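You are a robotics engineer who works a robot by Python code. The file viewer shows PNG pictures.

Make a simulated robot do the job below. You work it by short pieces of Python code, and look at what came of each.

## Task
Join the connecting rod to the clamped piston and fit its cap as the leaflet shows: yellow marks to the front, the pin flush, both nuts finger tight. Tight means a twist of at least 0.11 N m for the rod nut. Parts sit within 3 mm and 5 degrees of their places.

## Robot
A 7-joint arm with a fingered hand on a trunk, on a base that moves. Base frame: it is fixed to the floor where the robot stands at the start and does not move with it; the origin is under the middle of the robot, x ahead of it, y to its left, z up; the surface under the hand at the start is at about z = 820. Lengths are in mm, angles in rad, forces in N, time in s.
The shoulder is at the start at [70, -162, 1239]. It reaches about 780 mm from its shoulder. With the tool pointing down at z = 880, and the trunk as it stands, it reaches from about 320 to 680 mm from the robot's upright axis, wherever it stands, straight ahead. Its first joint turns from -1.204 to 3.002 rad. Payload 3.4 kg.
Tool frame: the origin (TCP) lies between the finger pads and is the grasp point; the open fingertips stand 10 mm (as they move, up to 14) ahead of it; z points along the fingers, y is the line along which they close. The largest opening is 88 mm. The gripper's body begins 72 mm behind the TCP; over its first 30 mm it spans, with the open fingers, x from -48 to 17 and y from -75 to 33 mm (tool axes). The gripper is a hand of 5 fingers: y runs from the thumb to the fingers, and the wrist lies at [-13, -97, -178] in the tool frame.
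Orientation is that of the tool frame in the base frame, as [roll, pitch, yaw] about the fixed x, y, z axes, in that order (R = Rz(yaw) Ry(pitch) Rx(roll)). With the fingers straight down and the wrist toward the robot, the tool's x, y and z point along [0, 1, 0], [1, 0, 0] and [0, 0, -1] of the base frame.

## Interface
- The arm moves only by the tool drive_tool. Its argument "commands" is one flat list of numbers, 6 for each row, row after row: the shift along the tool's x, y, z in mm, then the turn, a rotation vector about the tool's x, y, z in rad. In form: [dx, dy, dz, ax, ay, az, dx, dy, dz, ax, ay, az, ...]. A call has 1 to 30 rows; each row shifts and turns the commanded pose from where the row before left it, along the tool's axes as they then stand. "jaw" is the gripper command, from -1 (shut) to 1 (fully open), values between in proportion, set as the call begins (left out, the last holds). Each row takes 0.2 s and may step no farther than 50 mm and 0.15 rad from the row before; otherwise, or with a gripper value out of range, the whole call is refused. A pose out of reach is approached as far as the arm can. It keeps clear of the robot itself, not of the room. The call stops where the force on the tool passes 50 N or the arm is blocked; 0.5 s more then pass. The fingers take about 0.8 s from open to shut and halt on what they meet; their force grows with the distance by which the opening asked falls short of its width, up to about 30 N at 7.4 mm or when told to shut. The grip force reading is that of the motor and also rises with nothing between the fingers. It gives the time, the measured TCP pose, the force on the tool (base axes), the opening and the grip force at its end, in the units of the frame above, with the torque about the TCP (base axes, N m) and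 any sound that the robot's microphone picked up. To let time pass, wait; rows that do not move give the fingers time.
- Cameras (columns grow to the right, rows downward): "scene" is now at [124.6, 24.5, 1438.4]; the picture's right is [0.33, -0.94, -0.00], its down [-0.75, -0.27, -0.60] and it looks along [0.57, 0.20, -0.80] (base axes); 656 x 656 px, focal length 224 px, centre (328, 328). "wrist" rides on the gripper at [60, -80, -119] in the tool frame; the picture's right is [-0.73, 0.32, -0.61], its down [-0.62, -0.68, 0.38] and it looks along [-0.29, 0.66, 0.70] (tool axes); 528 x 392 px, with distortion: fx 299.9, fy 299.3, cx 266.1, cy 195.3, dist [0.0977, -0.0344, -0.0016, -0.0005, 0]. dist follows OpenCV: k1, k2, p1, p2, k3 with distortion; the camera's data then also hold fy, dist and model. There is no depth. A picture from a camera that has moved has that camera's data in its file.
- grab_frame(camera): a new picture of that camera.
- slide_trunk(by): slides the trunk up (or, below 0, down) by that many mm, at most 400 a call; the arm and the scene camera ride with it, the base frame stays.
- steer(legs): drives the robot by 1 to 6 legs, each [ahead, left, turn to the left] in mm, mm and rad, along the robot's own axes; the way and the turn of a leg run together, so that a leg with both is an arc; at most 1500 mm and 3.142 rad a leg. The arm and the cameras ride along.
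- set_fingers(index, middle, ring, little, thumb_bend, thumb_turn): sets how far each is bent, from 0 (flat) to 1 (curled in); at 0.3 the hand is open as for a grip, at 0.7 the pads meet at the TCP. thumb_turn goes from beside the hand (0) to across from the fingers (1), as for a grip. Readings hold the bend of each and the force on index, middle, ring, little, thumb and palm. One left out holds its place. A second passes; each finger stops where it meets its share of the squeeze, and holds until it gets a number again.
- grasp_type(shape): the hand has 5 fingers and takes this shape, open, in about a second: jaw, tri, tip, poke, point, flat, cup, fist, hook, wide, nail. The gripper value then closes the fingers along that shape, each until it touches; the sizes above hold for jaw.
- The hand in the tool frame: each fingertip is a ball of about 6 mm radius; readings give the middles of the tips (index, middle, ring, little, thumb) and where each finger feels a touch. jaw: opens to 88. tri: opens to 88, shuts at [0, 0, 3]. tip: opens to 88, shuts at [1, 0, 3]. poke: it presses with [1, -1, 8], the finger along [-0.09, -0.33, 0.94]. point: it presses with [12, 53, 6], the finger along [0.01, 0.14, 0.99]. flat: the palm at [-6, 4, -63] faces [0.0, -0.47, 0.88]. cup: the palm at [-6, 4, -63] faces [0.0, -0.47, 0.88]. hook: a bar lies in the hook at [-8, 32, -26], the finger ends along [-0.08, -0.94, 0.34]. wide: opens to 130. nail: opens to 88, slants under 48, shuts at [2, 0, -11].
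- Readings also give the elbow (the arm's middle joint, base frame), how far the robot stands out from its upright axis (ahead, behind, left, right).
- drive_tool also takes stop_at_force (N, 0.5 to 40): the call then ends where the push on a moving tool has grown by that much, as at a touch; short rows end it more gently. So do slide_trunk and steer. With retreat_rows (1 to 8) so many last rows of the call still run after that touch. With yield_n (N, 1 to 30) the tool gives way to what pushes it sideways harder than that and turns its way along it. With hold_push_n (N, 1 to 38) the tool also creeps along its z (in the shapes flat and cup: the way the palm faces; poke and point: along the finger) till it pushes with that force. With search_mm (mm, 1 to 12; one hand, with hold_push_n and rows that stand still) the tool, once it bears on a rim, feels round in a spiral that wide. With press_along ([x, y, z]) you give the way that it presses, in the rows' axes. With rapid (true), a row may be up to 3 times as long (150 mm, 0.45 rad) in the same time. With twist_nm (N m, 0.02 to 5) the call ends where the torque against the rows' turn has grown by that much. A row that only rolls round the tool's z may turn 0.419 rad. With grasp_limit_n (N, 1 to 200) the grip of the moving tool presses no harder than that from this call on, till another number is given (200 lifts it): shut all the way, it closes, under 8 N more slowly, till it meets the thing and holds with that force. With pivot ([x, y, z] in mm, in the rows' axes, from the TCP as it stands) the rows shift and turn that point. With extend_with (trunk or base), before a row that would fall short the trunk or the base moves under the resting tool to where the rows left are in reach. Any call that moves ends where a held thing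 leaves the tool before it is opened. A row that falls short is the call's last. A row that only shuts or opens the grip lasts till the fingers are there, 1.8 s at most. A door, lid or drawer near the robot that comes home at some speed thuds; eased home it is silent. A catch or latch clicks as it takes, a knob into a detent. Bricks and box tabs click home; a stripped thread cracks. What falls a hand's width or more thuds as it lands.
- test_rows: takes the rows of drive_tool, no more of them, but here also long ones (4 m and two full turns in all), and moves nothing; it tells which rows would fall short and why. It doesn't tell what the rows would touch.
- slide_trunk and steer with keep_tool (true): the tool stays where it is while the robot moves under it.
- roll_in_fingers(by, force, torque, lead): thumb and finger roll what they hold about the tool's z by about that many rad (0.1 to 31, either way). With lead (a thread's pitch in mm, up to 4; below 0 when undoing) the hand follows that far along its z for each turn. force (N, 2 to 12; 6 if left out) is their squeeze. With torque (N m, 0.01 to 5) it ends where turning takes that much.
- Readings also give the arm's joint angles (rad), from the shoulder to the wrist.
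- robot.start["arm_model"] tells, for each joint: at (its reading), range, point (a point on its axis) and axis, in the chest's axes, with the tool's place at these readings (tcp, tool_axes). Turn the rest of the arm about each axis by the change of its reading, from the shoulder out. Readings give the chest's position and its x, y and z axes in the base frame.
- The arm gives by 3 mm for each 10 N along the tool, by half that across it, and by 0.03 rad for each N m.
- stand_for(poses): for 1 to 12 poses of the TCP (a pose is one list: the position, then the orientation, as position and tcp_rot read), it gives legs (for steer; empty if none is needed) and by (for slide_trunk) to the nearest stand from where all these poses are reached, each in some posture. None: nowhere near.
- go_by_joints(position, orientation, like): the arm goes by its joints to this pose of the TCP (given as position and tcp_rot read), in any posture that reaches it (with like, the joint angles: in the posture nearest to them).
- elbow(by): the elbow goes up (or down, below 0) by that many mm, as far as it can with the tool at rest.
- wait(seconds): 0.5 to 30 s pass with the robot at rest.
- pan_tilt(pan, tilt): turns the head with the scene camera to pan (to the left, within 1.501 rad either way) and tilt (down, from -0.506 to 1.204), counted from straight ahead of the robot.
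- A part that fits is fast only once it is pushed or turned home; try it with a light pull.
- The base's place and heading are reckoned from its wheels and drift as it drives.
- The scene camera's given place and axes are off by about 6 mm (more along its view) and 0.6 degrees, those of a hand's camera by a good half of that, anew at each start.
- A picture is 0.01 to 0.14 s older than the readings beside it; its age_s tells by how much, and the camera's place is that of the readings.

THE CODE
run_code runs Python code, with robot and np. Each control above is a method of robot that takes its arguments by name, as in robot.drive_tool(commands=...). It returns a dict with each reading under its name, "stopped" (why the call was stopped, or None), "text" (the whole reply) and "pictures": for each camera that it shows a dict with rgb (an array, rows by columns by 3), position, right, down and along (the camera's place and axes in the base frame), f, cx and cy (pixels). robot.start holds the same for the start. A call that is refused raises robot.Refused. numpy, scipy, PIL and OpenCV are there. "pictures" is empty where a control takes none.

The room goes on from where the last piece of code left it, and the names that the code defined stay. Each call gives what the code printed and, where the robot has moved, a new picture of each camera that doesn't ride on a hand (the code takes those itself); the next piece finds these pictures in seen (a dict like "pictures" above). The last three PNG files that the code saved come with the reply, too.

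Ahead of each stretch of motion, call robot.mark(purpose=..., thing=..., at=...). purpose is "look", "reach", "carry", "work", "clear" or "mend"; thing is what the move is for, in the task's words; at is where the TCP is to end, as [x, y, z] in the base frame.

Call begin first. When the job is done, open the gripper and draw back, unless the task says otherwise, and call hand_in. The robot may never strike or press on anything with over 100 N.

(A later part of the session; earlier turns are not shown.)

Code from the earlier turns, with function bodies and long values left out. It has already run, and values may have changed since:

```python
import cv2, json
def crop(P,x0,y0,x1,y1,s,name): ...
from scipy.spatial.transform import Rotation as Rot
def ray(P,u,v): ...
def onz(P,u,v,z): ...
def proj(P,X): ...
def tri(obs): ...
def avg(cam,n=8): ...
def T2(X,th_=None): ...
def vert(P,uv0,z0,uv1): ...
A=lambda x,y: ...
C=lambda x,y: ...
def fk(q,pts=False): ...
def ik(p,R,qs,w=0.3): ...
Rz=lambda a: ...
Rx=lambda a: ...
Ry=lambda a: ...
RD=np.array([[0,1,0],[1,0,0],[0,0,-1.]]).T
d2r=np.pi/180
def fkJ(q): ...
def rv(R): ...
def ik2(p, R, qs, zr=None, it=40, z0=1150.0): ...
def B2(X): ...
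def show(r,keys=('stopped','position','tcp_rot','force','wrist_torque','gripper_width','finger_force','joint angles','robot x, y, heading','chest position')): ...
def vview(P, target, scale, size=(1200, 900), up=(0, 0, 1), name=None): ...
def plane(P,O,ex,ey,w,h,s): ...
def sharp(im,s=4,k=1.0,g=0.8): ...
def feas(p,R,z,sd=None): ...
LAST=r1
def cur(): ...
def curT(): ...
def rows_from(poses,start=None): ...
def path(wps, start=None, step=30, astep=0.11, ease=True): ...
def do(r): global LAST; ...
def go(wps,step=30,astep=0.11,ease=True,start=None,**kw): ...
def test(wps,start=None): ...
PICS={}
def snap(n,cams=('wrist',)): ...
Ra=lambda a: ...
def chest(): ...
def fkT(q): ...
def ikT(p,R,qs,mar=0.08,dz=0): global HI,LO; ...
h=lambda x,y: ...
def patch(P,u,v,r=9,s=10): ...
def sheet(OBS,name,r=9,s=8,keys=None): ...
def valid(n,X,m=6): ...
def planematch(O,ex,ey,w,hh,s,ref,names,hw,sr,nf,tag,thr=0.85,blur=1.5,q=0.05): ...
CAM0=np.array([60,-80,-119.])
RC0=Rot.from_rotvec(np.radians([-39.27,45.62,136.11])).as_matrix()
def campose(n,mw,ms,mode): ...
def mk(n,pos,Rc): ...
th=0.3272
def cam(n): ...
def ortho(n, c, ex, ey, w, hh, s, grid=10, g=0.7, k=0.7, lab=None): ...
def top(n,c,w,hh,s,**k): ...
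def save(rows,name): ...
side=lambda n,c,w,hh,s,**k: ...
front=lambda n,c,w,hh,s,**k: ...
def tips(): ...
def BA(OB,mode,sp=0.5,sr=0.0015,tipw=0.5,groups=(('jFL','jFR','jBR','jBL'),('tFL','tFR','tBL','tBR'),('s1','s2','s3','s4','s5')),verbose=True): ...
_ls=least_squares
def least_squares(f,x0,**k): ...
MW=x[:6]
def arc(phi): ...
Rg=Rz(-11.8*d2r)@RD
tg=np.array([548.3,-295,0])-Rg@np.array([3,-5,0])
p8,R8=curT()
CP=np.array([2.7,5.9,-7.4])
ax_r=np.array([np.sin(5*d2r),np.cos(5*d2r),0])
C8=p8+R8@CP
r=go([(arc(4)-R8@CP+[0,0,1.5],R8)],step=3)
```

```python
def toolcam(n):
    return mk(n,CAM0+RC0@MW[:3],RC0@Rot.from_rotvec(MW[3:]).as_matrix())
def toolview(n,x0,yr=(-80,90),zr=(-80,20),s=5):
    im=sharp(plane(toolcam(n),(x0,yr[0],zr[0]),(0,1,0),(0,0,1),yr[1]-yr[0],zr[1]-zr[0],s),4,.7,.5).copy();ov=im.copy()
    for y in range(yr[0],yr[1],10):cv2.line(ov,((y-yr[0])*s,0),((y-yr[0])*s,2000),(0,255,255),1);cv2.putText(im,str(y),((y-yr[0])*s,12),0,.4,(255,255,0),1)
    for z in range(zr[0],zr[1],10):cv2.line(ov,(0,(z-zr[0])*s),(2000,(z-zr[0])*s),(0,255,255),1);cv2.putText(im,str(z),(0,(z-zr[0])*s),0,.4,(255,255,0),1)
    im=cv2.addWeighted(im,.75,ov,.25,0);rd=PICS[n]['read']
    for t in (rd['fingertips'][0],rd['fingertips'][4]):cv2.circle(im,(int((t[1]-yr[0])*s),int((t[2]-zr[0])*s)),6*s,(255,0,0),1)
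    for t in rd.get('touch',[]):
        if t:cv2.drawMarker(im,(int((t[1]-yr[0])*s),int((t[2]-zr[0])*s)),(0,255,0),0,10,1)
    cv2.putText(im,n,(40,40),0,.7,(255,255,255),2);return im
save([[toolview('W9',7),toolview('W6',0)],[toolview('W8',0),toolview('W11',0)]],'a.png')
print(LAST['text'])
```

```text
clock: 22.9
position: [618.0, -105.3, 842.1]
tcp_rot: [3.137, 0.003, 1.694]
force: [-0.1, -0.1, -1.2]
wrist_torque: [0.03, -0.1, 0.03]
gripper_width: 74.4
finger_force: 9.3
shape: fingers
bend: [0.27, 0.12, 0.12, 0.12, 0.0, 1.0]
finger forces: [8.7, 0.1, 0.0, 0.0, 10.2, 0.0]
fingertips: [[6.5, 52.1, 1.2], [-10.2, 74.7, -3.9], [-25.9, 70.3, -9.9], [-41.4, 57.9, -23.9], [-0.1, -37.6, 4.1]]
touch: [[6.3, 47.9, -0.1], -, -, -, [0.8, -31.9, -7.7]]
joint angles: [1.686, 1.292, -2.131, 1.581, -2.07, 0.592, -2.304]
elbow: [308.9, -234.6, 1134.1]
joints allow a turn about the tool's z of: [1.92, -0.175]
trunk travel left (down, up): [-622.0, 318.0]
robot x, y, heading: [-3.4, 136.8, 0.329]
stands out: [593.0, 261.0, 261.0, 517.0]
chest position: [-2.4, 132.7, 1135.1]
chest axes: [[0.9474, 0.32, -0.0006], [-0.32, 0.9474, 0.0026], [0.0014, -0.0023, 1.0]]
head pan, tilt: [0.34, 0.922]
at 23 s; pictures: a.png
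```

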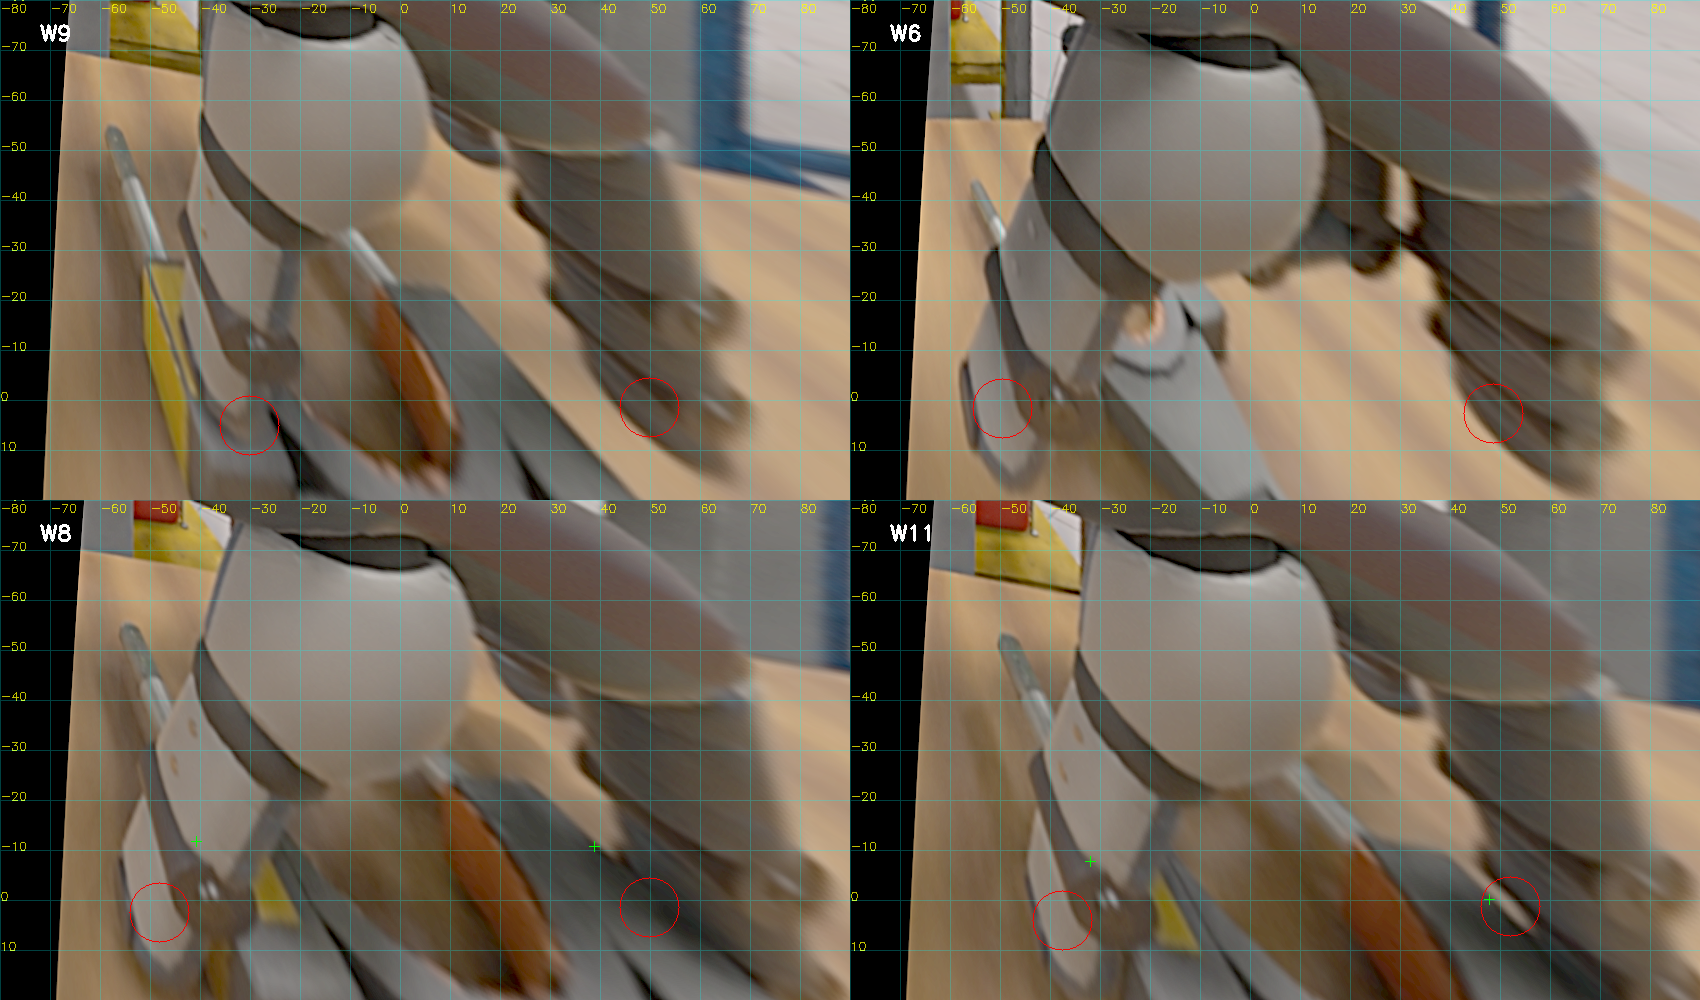

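```python
def zoom(n,x0,y0,x1,y1,s,g=.45,marks=()):
    im=cv2.resize(PICS[n]['rgb'][y0:y1,x0:x1],None,fx=s,fy=s,interpolation=cv2.INTER_CUBIC);im=sharp(im,s,.8,g).copy()
    for u,v in marks: cv2.drawMarker(im,(int((u-x0+.5)*s),int((v-y0+.5)*s)),(255,0,0),0,10,1)
    cv2.putText(im,n,(5,20),0,.7,(255,255,0),2);return im
def tipmarks(n): return proj(toolcam(n),PICS[n]['read']['fingertips'])
save([[zoom(n,255,120,385,225,6,marks=tipmarks(n)) for n in r] for r in(('W3','W4'),('W7','W9'))],'a.png')
def smarks(n):
    p,R=PICS[n]['tcp'];X=(p+np.array(PICS[n]['read']['fingertips'])@R.T)@Rz(-th).T;return proj(cam(n),X)
save([[zoom('S4',495,300,595,380,9,.55,smarks('S4')),zoom('S5',545,325,645,405,9,.55,smarks('S5'))]],'b.png')
```

```text
at 23 s; pictures: a.png, b.png
```

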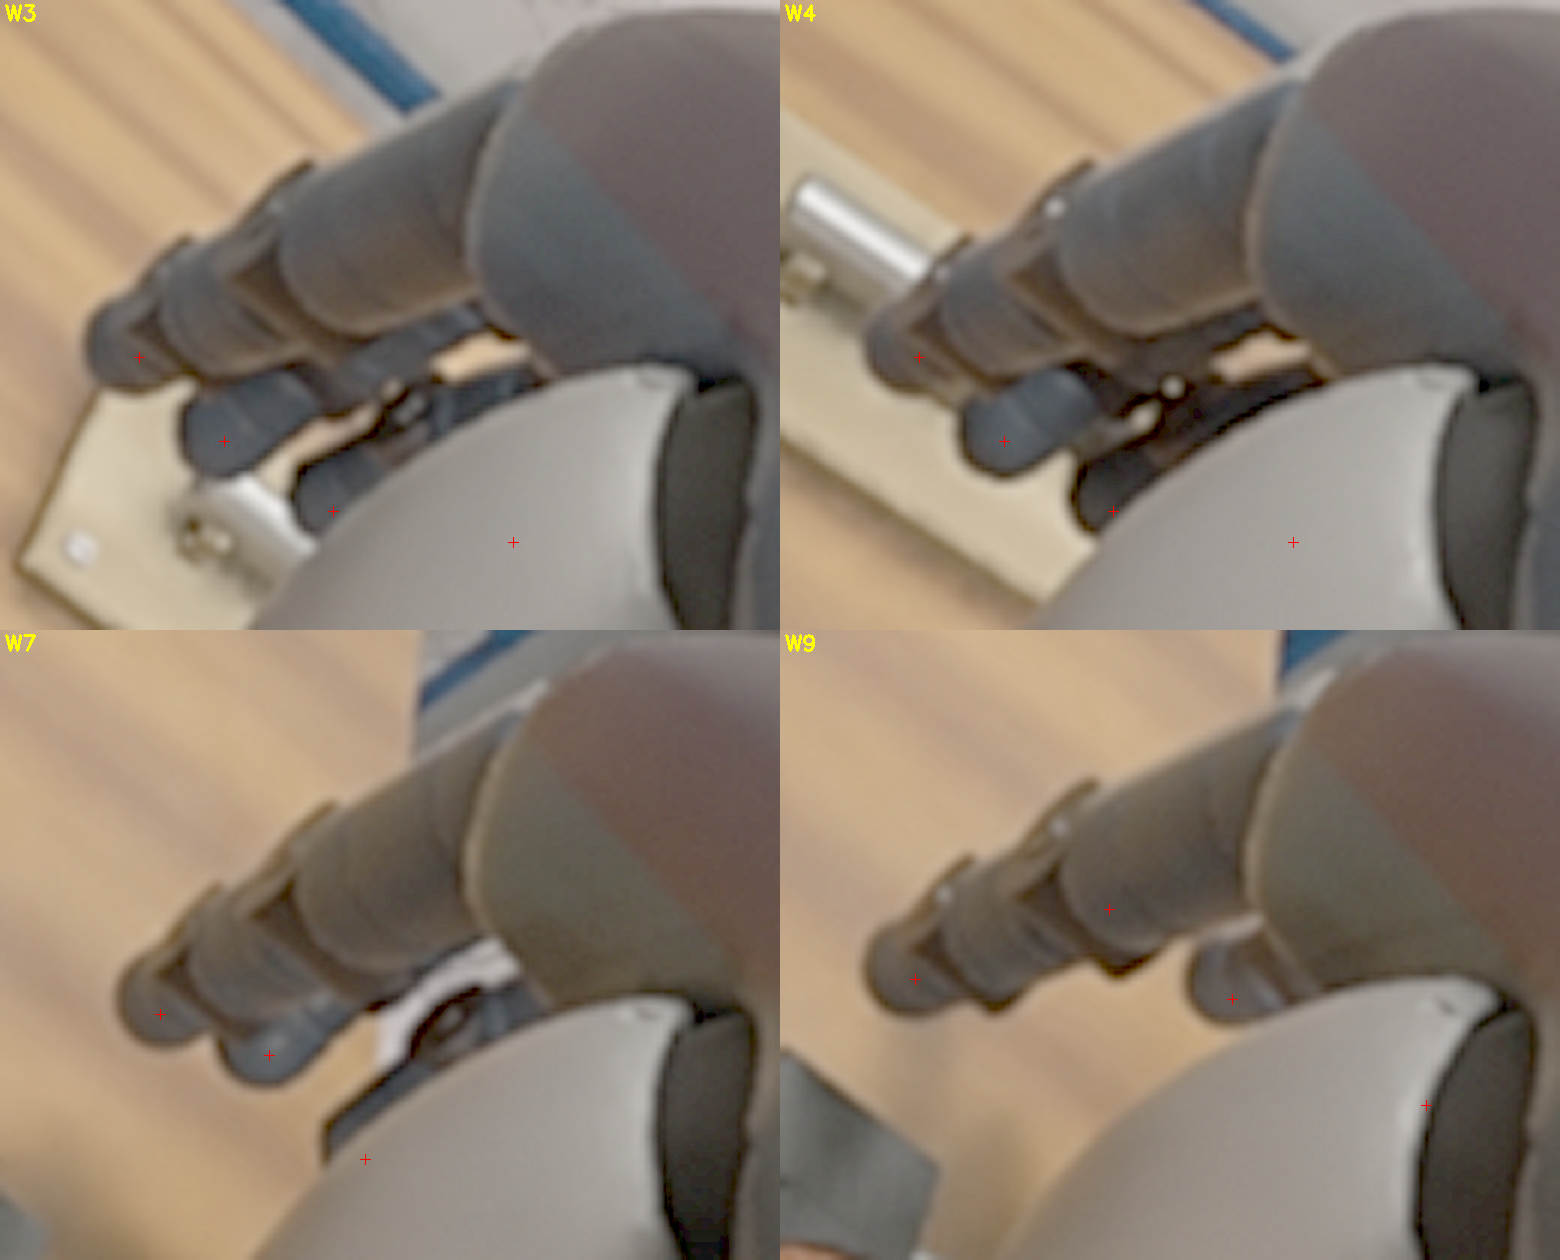

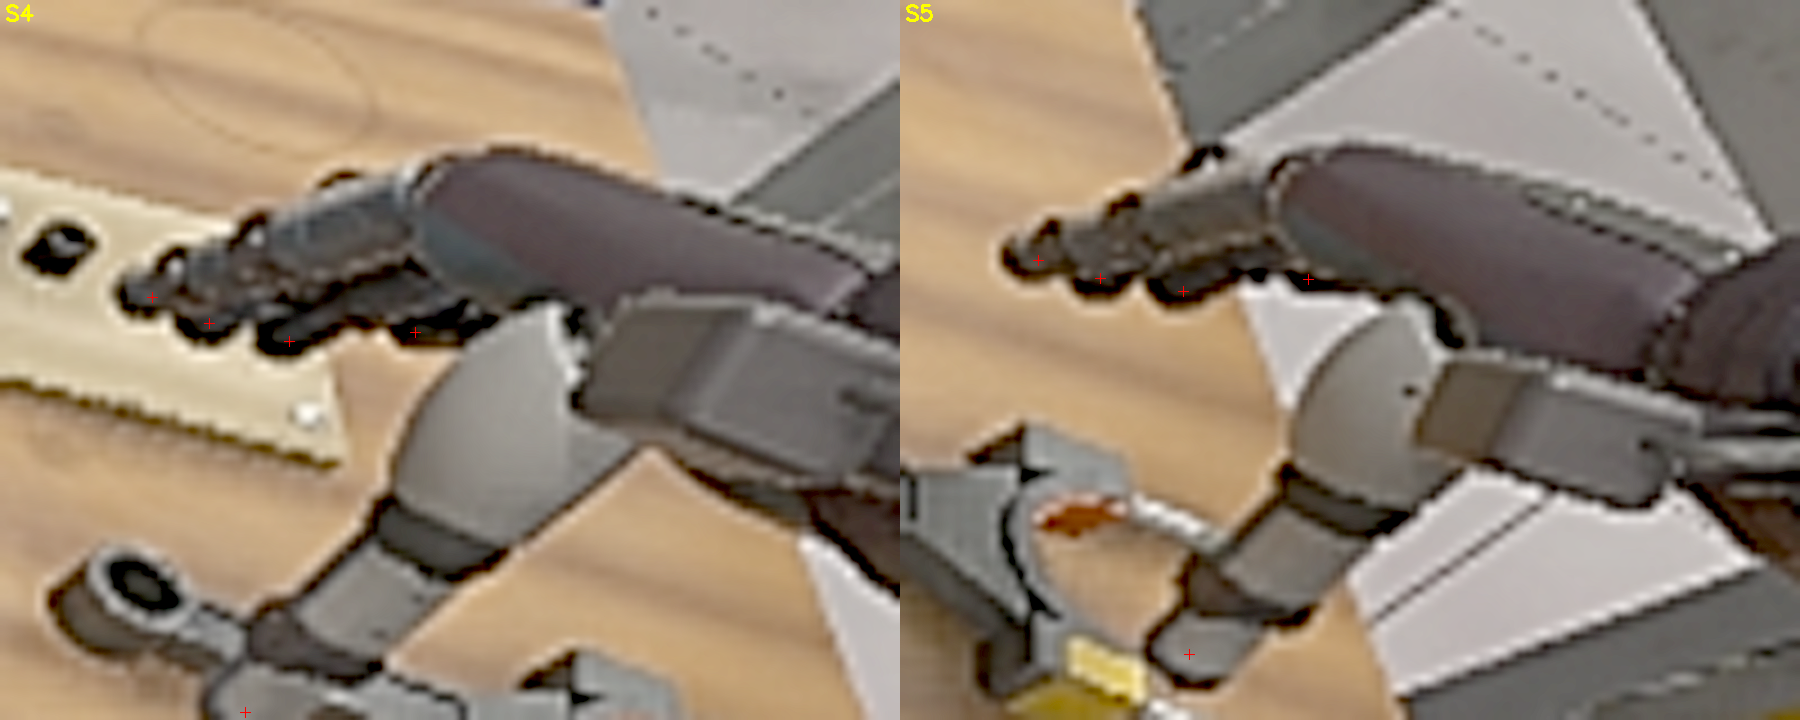

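```python
p,R=curT()
robot.mark(purpose='mend',thing='connecting rod',at=B2([558,-290,831]).tolist())
r=go([(p+[0,0,-8],R)],step=4,stop_at_force=5)
r=do(robot.set_fingers(index=0.08,middle=0.24,thumb_bend=0.1));print(r['fingertips'],r['bend'])
snap('12',('wrist',));print(tips())
save([[top('W12',(550,-260,842.5),210,120,6)]],'a.png')
```

```text
stop: stopped in row 3: the force on the tool changed by as much as was asked; the commanded pose now lies on the row's line, as far along as the tool got | pos [ 551.92 -296.72  841.7 ] rot(deg vs down) [ -0.31  -0.81 -11.86] | F [-1.58 -0.31  1.3 ] T [-0.03 -0.21  0.01] | w 74.5 gf 10.3 [9.7, 0.0, 0.1, 0.0, 10.7, 0.1] | q [1.676, 1.292, -2.126, 1.581, -2.093, 0.583, -2.283] chest z 1134.9 t 24.1
    touch : [[6.3, 48.6, -0.4], None, None, None, [1.3, -31.5, -6.0]]
    joints allow a turn about the tool's z of : [1.92, -0.175]
    stopped in row 3 : the force on the tool changed by as much as was asked; the commanded pose now lies on the row's line, as far along as the tool got
stop: None | pos [ 552.07 -298.15  840.  ] rot(deg vs down) [ -0.02  -0.15 -11.8 ] | F [-0.15  0.79 -0.2 ] T [-0.01  0.03 -0.04] | w 113.4 gf 0.1 [0.0, 0.1, 0.1, 0.0, 0.0, 0.0] | q [1.679, 1.288, -2.128, 1.574, -2.063, 0.586, -2.307] chest z 1135.1 t 25.3
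    mean force : [-0.3, 0.17, 0.02]
[[8.3, 66.2, -6.2], [-10.2, 59.7, 2.3], [-25.9, 70.3, -9.9], [-41.4, 57.9, -23.9], [-5.6, -62.0, -4.8]] [0.15, 0.24, 0.12, 0.12, 0.02, 1.0]
[[ 618.55 -303.56  846.37]
 [ 608.42 -320.34  837.85]
 [ 615.56 -337.87  850.08]
 [ 600.21 -350.5   864.05]
 [ 490.22 -290.95  844.64]]
at 25 s; pictures: scene, a.png
```

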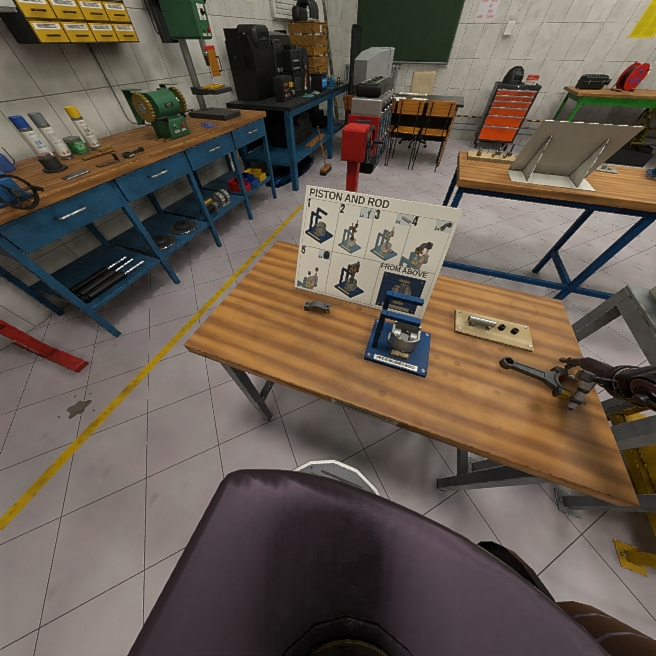

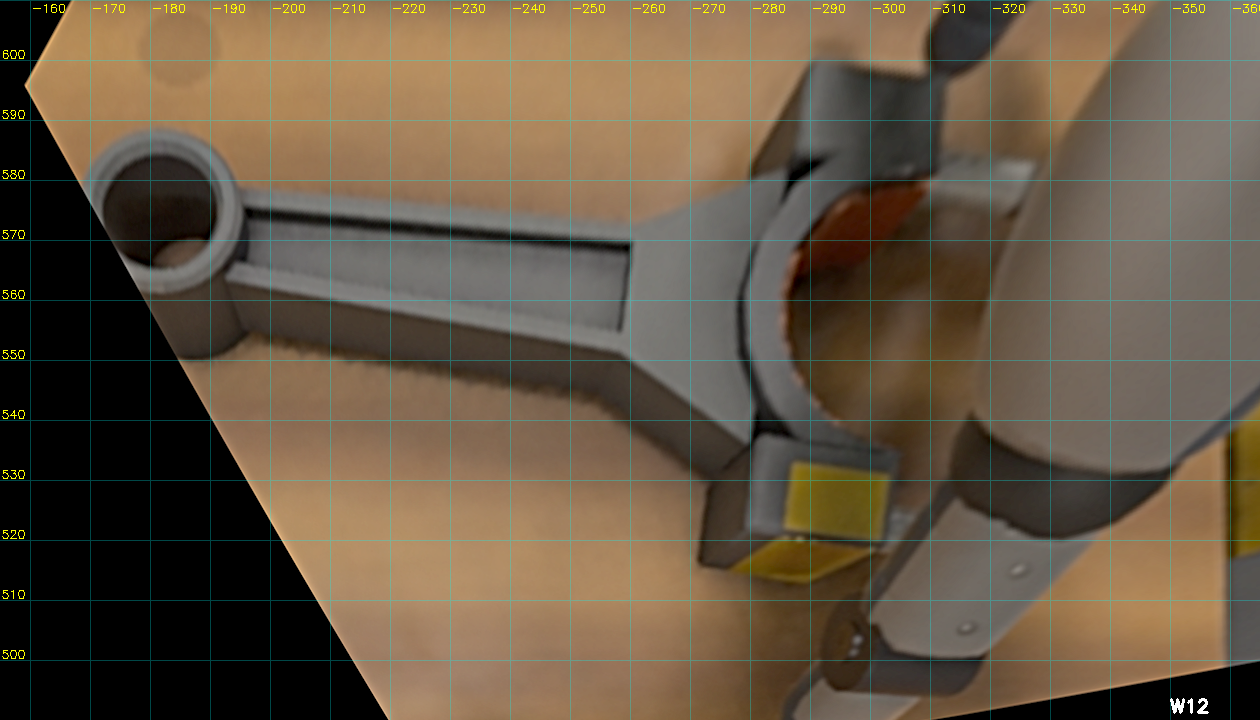

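```python
Rg=Rz(-2.7*d2r)@RD
test([((561.6,-290.4,838),Rg),((561.6,-290.4,831),Rg),((565,-268,900),Rg)])
r=go([((561.6,-290.4,837),Rg)],step=6,astep=0.06);print(tips())
r=go([((561.6,-290.4,831),Rg)],step=4,stop_at_force=4);print(tips())
r=do(robot.set_fingers(middle=0.7,thumb_bend=0.7));print(r['fingertips'],r['bend'])
snap('13',('wrist',));crop(PICS['W13'],0,0,528,392,2,'a.png')
```

```text
every row is in reach
fingertips at the last pose, as now bent (base frame): [[682.0, -45.0, 906.0], [680.0, -64.0, 898.0], [695.0, -76.0, 910.0], [688.0, -94.0, 924.0], [563.0, -94.0, 905.0]]
stop: None | pos [ 561.79 -289.41  837.  ] rot(deg vs down) [-0.23 -0.09 -2.86] | F [ 0.26  0.44 -0.2 ] T [-0.01 -0.01 -0.01] | w 119.3 gf 0.0 [0.1, 0.0, 0.1, 0.1, 0.0, 0.0] | q [1.672, 1.251, -2.143, 1.506, -1.868, 0.499, -2.599] chest z 1135.1 t 26.4
    joints allow a turn about the tool's z of : [2.094, 0.0]
[[ 634.09 -284.88  847.58]
 [ 620.91 -302.59  834.84]
 [ 630.69 -318.75  847.12]
 [ 617.52 -333.55  861.16]
 [ 500.96 -292.25  842.13]]
stop: None | pos [ 560.61 -290.7   831.1 ] rot(deg vs down) [ 0.29  0.2  -2.35] | F [ 0.34 -1.17 -0.7 ] T [0.   0.01 0.01] | w 120.1 gf 0.0 [0.0, 0.1, 0.0, 0.0, 0.0, 0.0] | q [1.655, 1.243, -2.145, 1.482, -1.822, 0.473, -2.644] chest z 1135.1 t 27.4
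    joints allow a turn about the tool's z of : [2.094, 0.0]
[[ 633.32 -285.63  842.48]
 [ 619.84 -303.33  828.53]
 [ 629.83 -319.51  840.62]
 [ 616.85 -334.56  854.58]
 [ 498.55 -293.89  837.09]]
stop: None | pos [ 561.53 -290.8   832.  ] rot(deg vs down) [ 0.23  0.14 -2.23] | F [ 0.95 -0.32  0.9 ] T [ 0.01 -0.03  0.02] | w 93.3 gf 15.1 [0.0, 14.8, 0.0, 0.1, 14.9, 0.0] | q [1.656, 1.244, -2.145, 1.482, -1.819, 0.475, -2.648] chest z 1135.1 t 28.6
    mean force : [-0.37, -0.19, 1.5]
    touch : [None, [-10.0, 50.6, 3.0], None, None, [-4.6, -30.0, -3.9]]
[[8.1, 72.4, -11.6], [-9.5, 54.1, 2.3], [-25.9, 70.3, -9.9], [-41.4, 57.9, -23.9], [-4.5, -34.1, 3.6]] [0.08, 0.28, 0.12, 0.12, 0.0, 1.0]
at 29 s; pictures: scene, a.png
```

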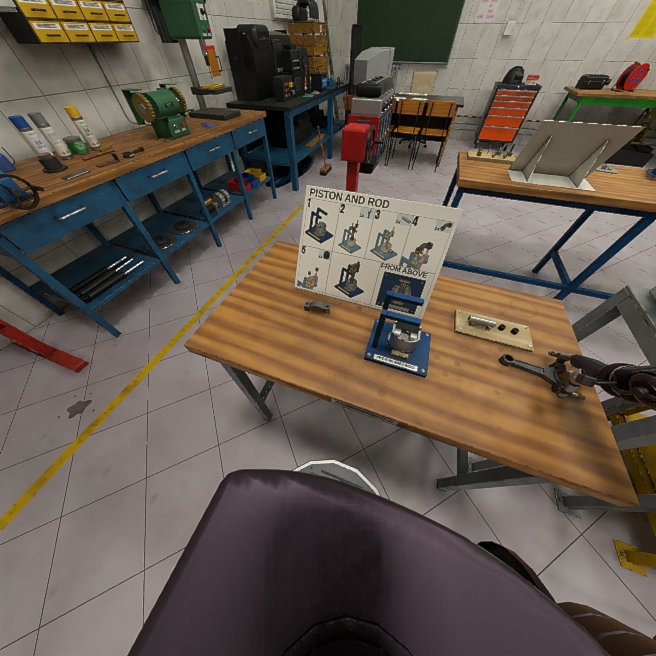

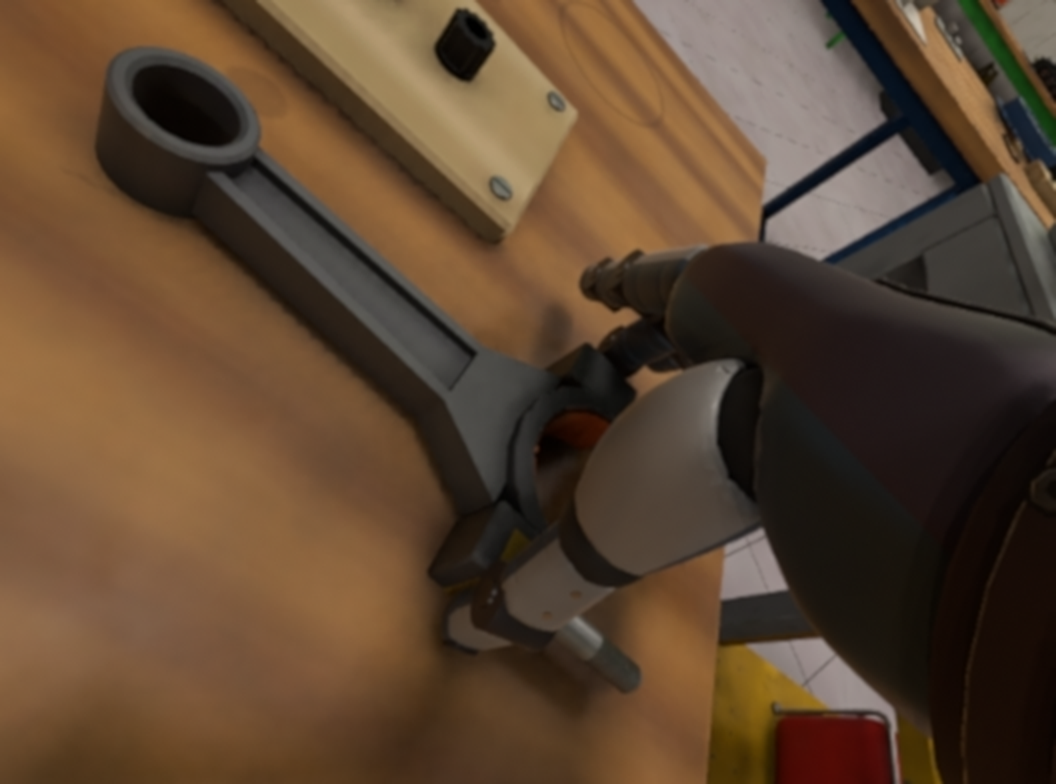

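```python
save([[top('W13',(560,-260,842.5),210,120,6)]],'b.png')
p8,R8=curT();CP=np.array([-7.3,10.3,0])
ax_r=np.array([np.sin(6*d2r),np.cos(6*d2r),0])
C8=p8+R8@CP;PIV=C8+127.5*ax_r-[0,0,11]
def arc(phi):
    c,s=np.cos(phi*d2r),np.sin(phi*d2r);return PIV-ax_r*(127.5*c-11*s)+np.array([0,0,127.5*s+11*c])
robot.mark(purpose='carry',thing='connecting rod',at=B2([530,84,985]).tolist())
r=go([(arc(a)-R8@CP,R8) for a in (5,10)],step=6);print(r['fingertips'])
snap('14',('wrist',));crop(PICS['W14'],0,0,528,392,2,'a.png')
```

```text
stop: None | pos [ 562.06 -286.12  852.8 ] rot(deg vs down) [ 0.01  0.26 -2.35] | F [ 0.7  -0.13 -4.1 ] T [0.   0.03 0.03] | w 93.8 gf 15.4 [0.0, 15.3, 0.1, 0.0, 15.2, 0.0] | q [1.707, 1.269, -2.122, 1.529, -1.824, 0.552, -2.648] chest z 1135.7 t 30.5
    touch : [None, [-9.9, 48.7, 2.9], None, None, [-2.6, -30.4, -2.3]]
    joints allow a turn about the tool's z of : [1.92, 0.0]
[[8.1, 72.4, -11.6], [-9.7, 52.5, 3.1], [-25.9, 70.3, -9.9], [-41.4, 57.9, -23.9], [-3.3, -32.9, 4.6]]
at 31 s; pictures: scene, b.png, a.png
```

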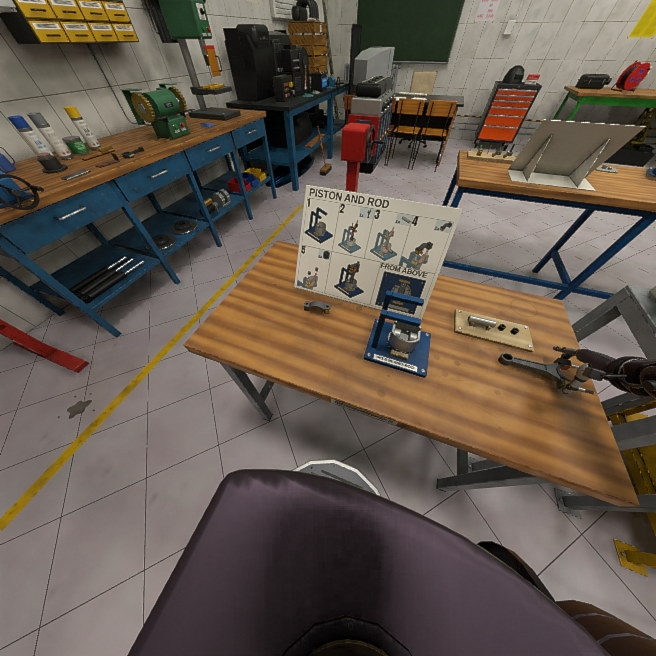

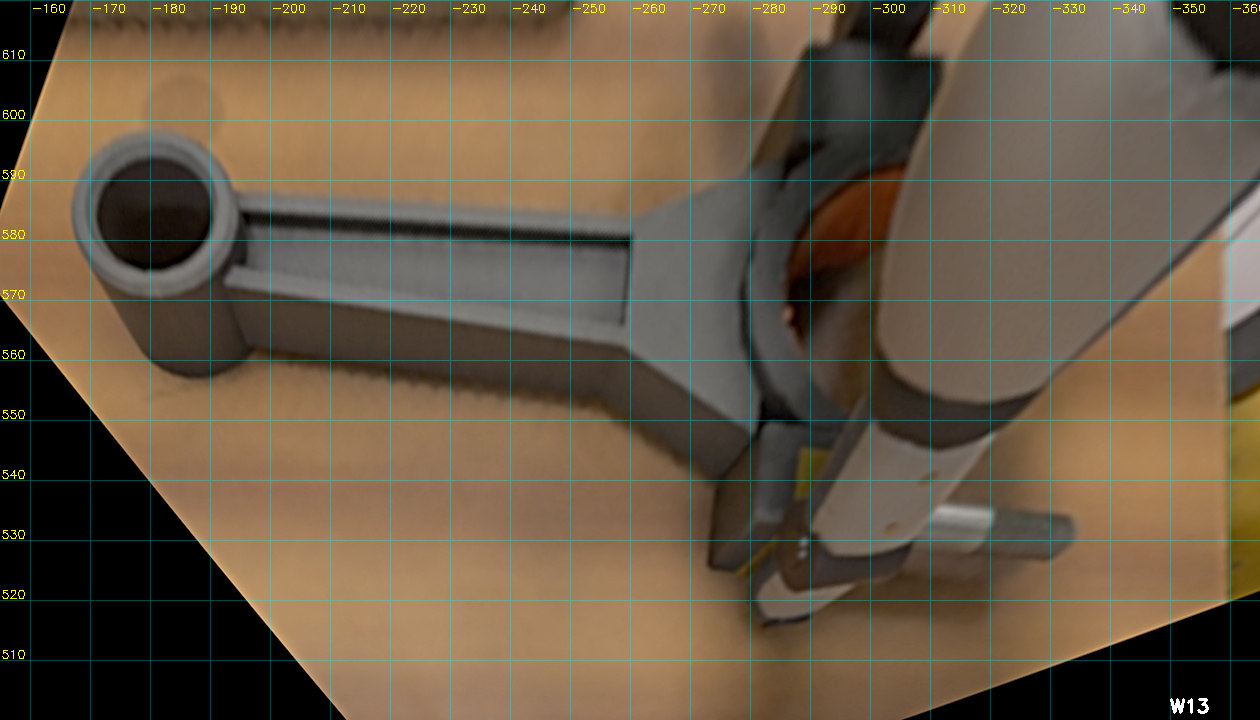

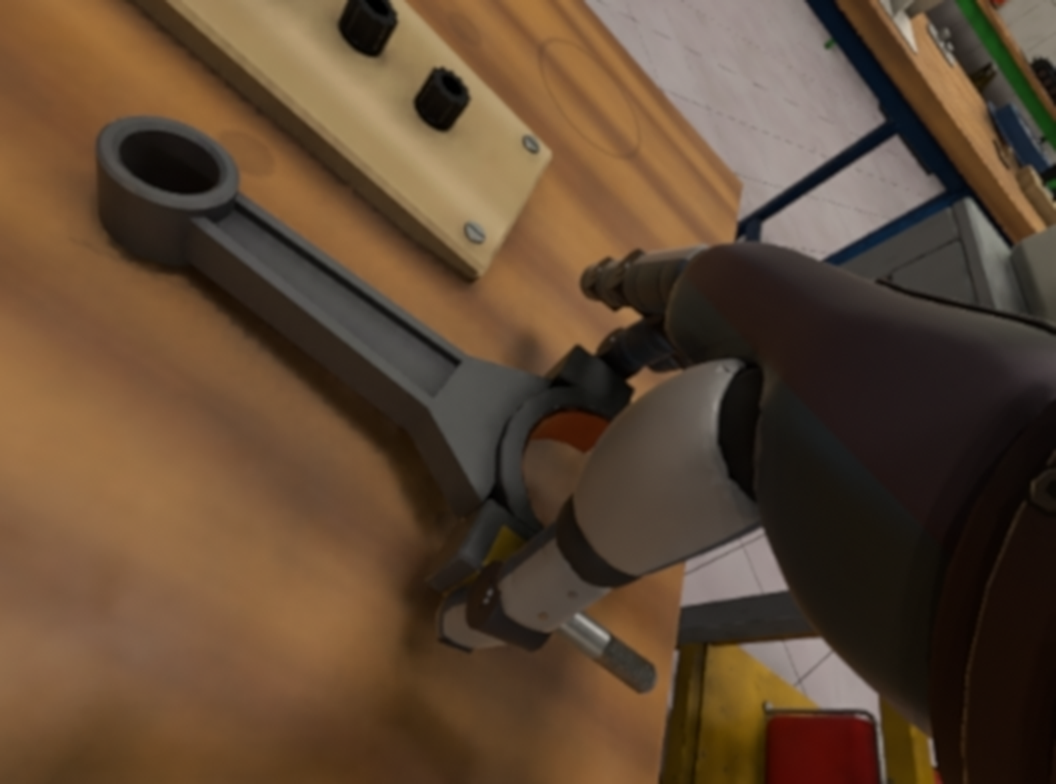

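```python
from scipy.ndimage import map_coordinates
def seg(a,b,n=8,m=0.12): return np.array(a,float)+np.linspace(m,1-m,n)[:,None]*(np.array(b,float)-np.array(a,float))
def circ(c,e1,e2,r,a0=0,a1=360,n=32):
    t=np.radians(np.linspace(a0,a1,n));return np.array(c,float)+r*(np.cos(t)[:,None]*np.array(e1)+np.sin(t)[:,None]*np.array(e2))
# rod frame: x = axis toward big end, y = toward rear boss, z = top face
def rodmodel():
    M=[circ((0,0,11),(1,0,0),(0,1,0),9.3),circ((0,0,11),(1,0,0),(0,1,0),13.6,50,200,14),circ((0,0,-11),(1,0,0),(0,1,0),13.6,235,290,8)]
    M+=[seg((105.2,39.7,11),(105.2,25,11),5),seg((105.2,39.7,11),(105.2,39.7,-8),5),seg((105.2,-39.7,11),(105.2,-24,11),5),seg((105.2,-39.7,-11),(105.2,-25,-11),5),seg((105.2,-39.7,-11),(105.2,-39.7,0),4),seg((128,39.7,11),(128,30,11),3)]
    return M
def draw(P,curves,box=None,s=3,g=.55,col=(255,0,0),pts=None):
    x0,y0,x1,y1=box or (0,0,P['rgb'].shape[1],P['rgb'].shape[0])
    im=sharp(cv2.resize(P['rgb'][y0:y1,x0:x1],None,fx=s,fy=s,interpolation=cv2.INTER_CUBIC),s,.7,g).copy()
    for c in curves:
        uv=(proj(P,c)-[x0,y0]+.5)*s-.5;cv2.polylines(im,[np.round(uv*8).astype(np.int32)],False,col,1,cv2.LINE_AA,3)
    if pts is not None:
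        for q in pts: cv2.circle(im,tuple(np.round((q-[x0,y0]+.5)*s-.5).astype(int).tolist()),2,(0,255,0),-1)
    return im
def edgepts(P,curves,sr,thr=1.5,mask=None):
    I=cv2.GaussianBlur(255*(P['rgb'].astype(np.float32)/255)**.6,(0,0),.6);out=[]
    for ci,c in enumerate(curves):
        uv=proj(P,c);tg=np.gradient(uv,axis=0);tg/=np.linalg.norm(tg,axis=1)[:,None]+1e-9;nr=np.c_[-tg[:,1],tg[:,0]]
        ts=np.arange(-sr-1,sr+1.01,.25)
        for j in range(len(c)):
            if not(3<uv[j,0]<I.shape[1]-3 and 3<uv[j,1]<I.shape[0]-3):continue
            if mask is not None and mask[int(uv[j,1]),int(uv[j,0])]:continue
            pr=0
            for o in(-1,0,1):
                q=uv[j]+o*tg[j]+ts[:,None]*nr[j];pr=pr+np.stack([map_coordinates(I[...,k],[q[:,1],q[:,0]],order=1,mode='nearest') for k in range(3)],1)/3
            gr=np.linalg.norm(pr[4:]-pr[:-4],axis=1);t2=ts[2:-2];sc=gr*np.exp(-.5*(t2/sr)**2);i=sc.argmax()
            if gr[i]>thr and 1<i<len(gr)-2:
                w=np.clip(gr[max(i-5,0):i+6]-.6*gr[i],0,None);t=(w*t2[max(i-5,0):i+6]).sum()/w.sum();out.append((ci,j,uv[j]+t*nr[j],nr[j]))
    return out
def edgefit(views,model,x0,prior,srs=(6,4,2.5,1.5),thr=4):
    # views: list of (camera, mask); model(x, camera) -> curves
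    x=np.array(x0,float);x0=x.copy();prior=np.array(prior,float)
    for sr in srs:
        E=[edgepts(P,model(x,P),sr,thr,m) for P,m in views]
        def f(x):
            res=[]
            for (P,m),e in zip(views,E):
                if not e: continue
                C=model(x,P);X=np.array([C[a][b] for a,b,_,_ in e]);res.append(((proj(P,X)-np.array([t[2] for t in e]))*np.array([t[3] for t in e])).sum(1)/.4)
            return np.r_[np.concatenate(res),(x-x0)/prior]
        r=_ls(f,x,loss='cauchy',f_scale=1.5,x_scale=prior);x=r.x
    sd=np.sqrt(np.diag(np.linalg.inv(r.jac.T@r.jac)));return x,sd,[np.array([t[2] for t in e]) for e in E],np.median(np.abs(r.fun))*.4
RM=rodmodel();ROD0=np.array([[-1,0,0],[0,1,0],[0,0,-1.]]).T
def rodpose(x):  # in tool frame: x[:3] = place of boss centre, x[3]=swing (deg), x[4], x[5] = tilt about tool x, z
    R=Rz(x[5]*d2r)@Rx(x[4]*d2r)@Ry(-x[3]*d2r)@ROD0;return x[:3]-R@[116.6,0,0],R
def rodm(x,P):
    t,R=rodpose(x);return [c@R.T+t for c in RM]
ims=[];RODX={}
for n,x0 in (('W13',[-6,10.7,0.5,0,0,3.5]),('W14',[-4.5,9,1.5,9,0,3.5])):
    P=toolcam(n);x,sd,E,e=edgefit([(P,None)],rodm,x0,[3,3,3,4,3,3]);RODX[n]=x;print(n,x,sd,e)
    ims.append(draw(P,rodm(x,P),(30,0,340,360),3,pts=E[0]))
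save([ims],'a.png')
```

```text
W13 [-5.31 11.89  1.24 -0.12 -1.84  3.53] [0.08 0.28 0.34 0.22 0.27 0.14] 0.34068853916410186
W14 [-5.22 10.48  2.14  8.76 -0.96  4.15] [0.12 0.22 0.44 0.25 0.33 0.13] 0.2457211974235639
at 31 s; pictures: a.png
```

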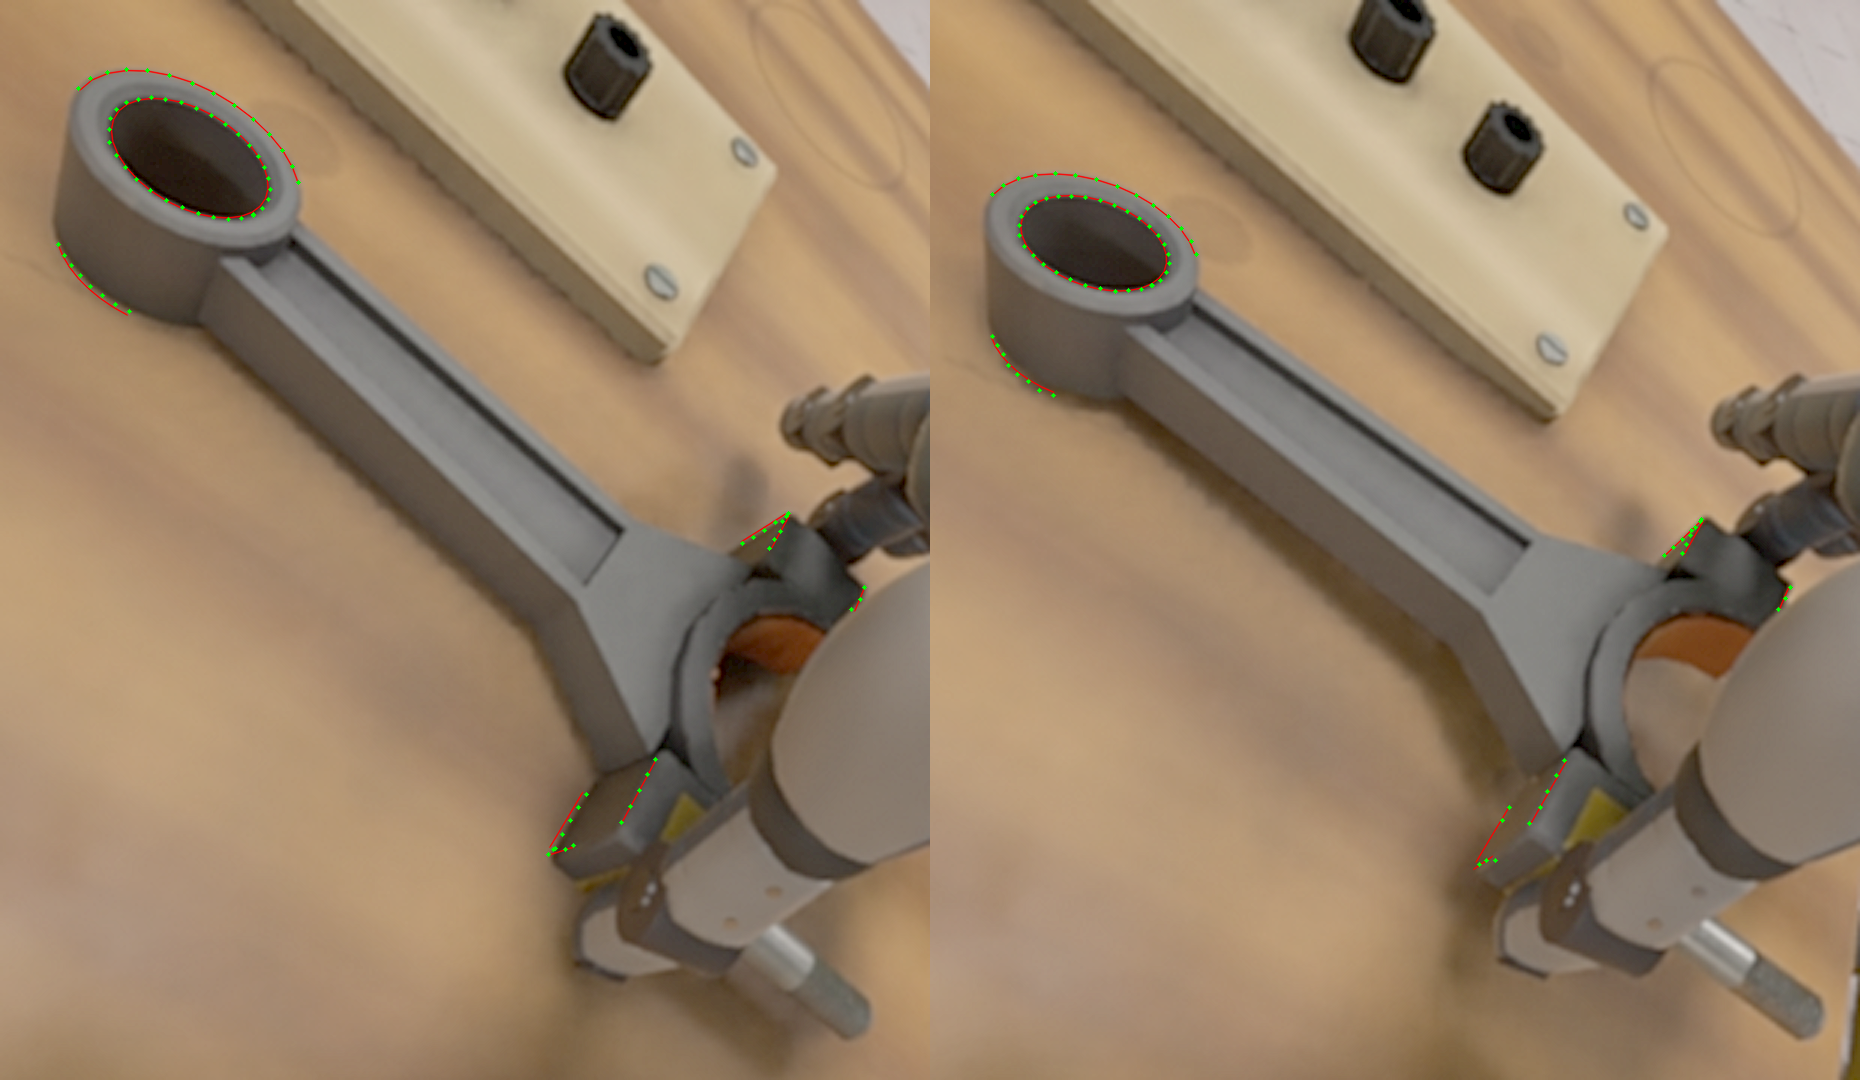

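```python
r=go([(arc(a)-R8@CP,R8) for a in (17,24,31)],step=10);print(r['fingertips'])
snap('15',('wrist',));n='W15';P=toolcam(n);x,sd,E,e=edgefit([(P,None)],rodm,[-5,10.5,2.5,29.5,-1,4],[3,3,3,4,3,3],srs=(9,6,4,2.5,1.5));RODX[n]=x;print(n,x,sd,e)
save([[draw(P,rodm(x,P),None,3,pts=E[0])]],'a.png')
```

```text
stop: None | pos [ 562.69 -269.02  895.9 ] rot(deg vs down) [-0.05  0.26 -2.46] | F [ 0.13  0.06 -4.5 ] T [-0.03  0.04  0.  ] | w 93.8 gf 16.0 [0.0, 15.5, 0.1, 0.1, 16.1, 0.0] | q [1.798, 1.293, -2.068, 1.625, -1.847, 0.703, -2.608] chest z 1135.7 t 32.0
    touch : [None, [-9.9, 48.6, 3.2], None, None, [-2.7, -30.7, -0.8]]
    joints allow a turn about the tool's z of : [1.745, -0.175]
[[8.1, 72.4, -11.6], [-9.7, 52.5, 3.1], [-25.9, 70.3, -9.9], [-41.4, 57.9, -23.9], [-3.3, -32.9, 4.6]]
W15 [-5.95 10.45  2.52 30.    0.46  3.01] [0.29 0.37 0.85 0.35 0.45 0.2 ] 0.24484977445909545
at 32 s; pictures: scene, a.png
```

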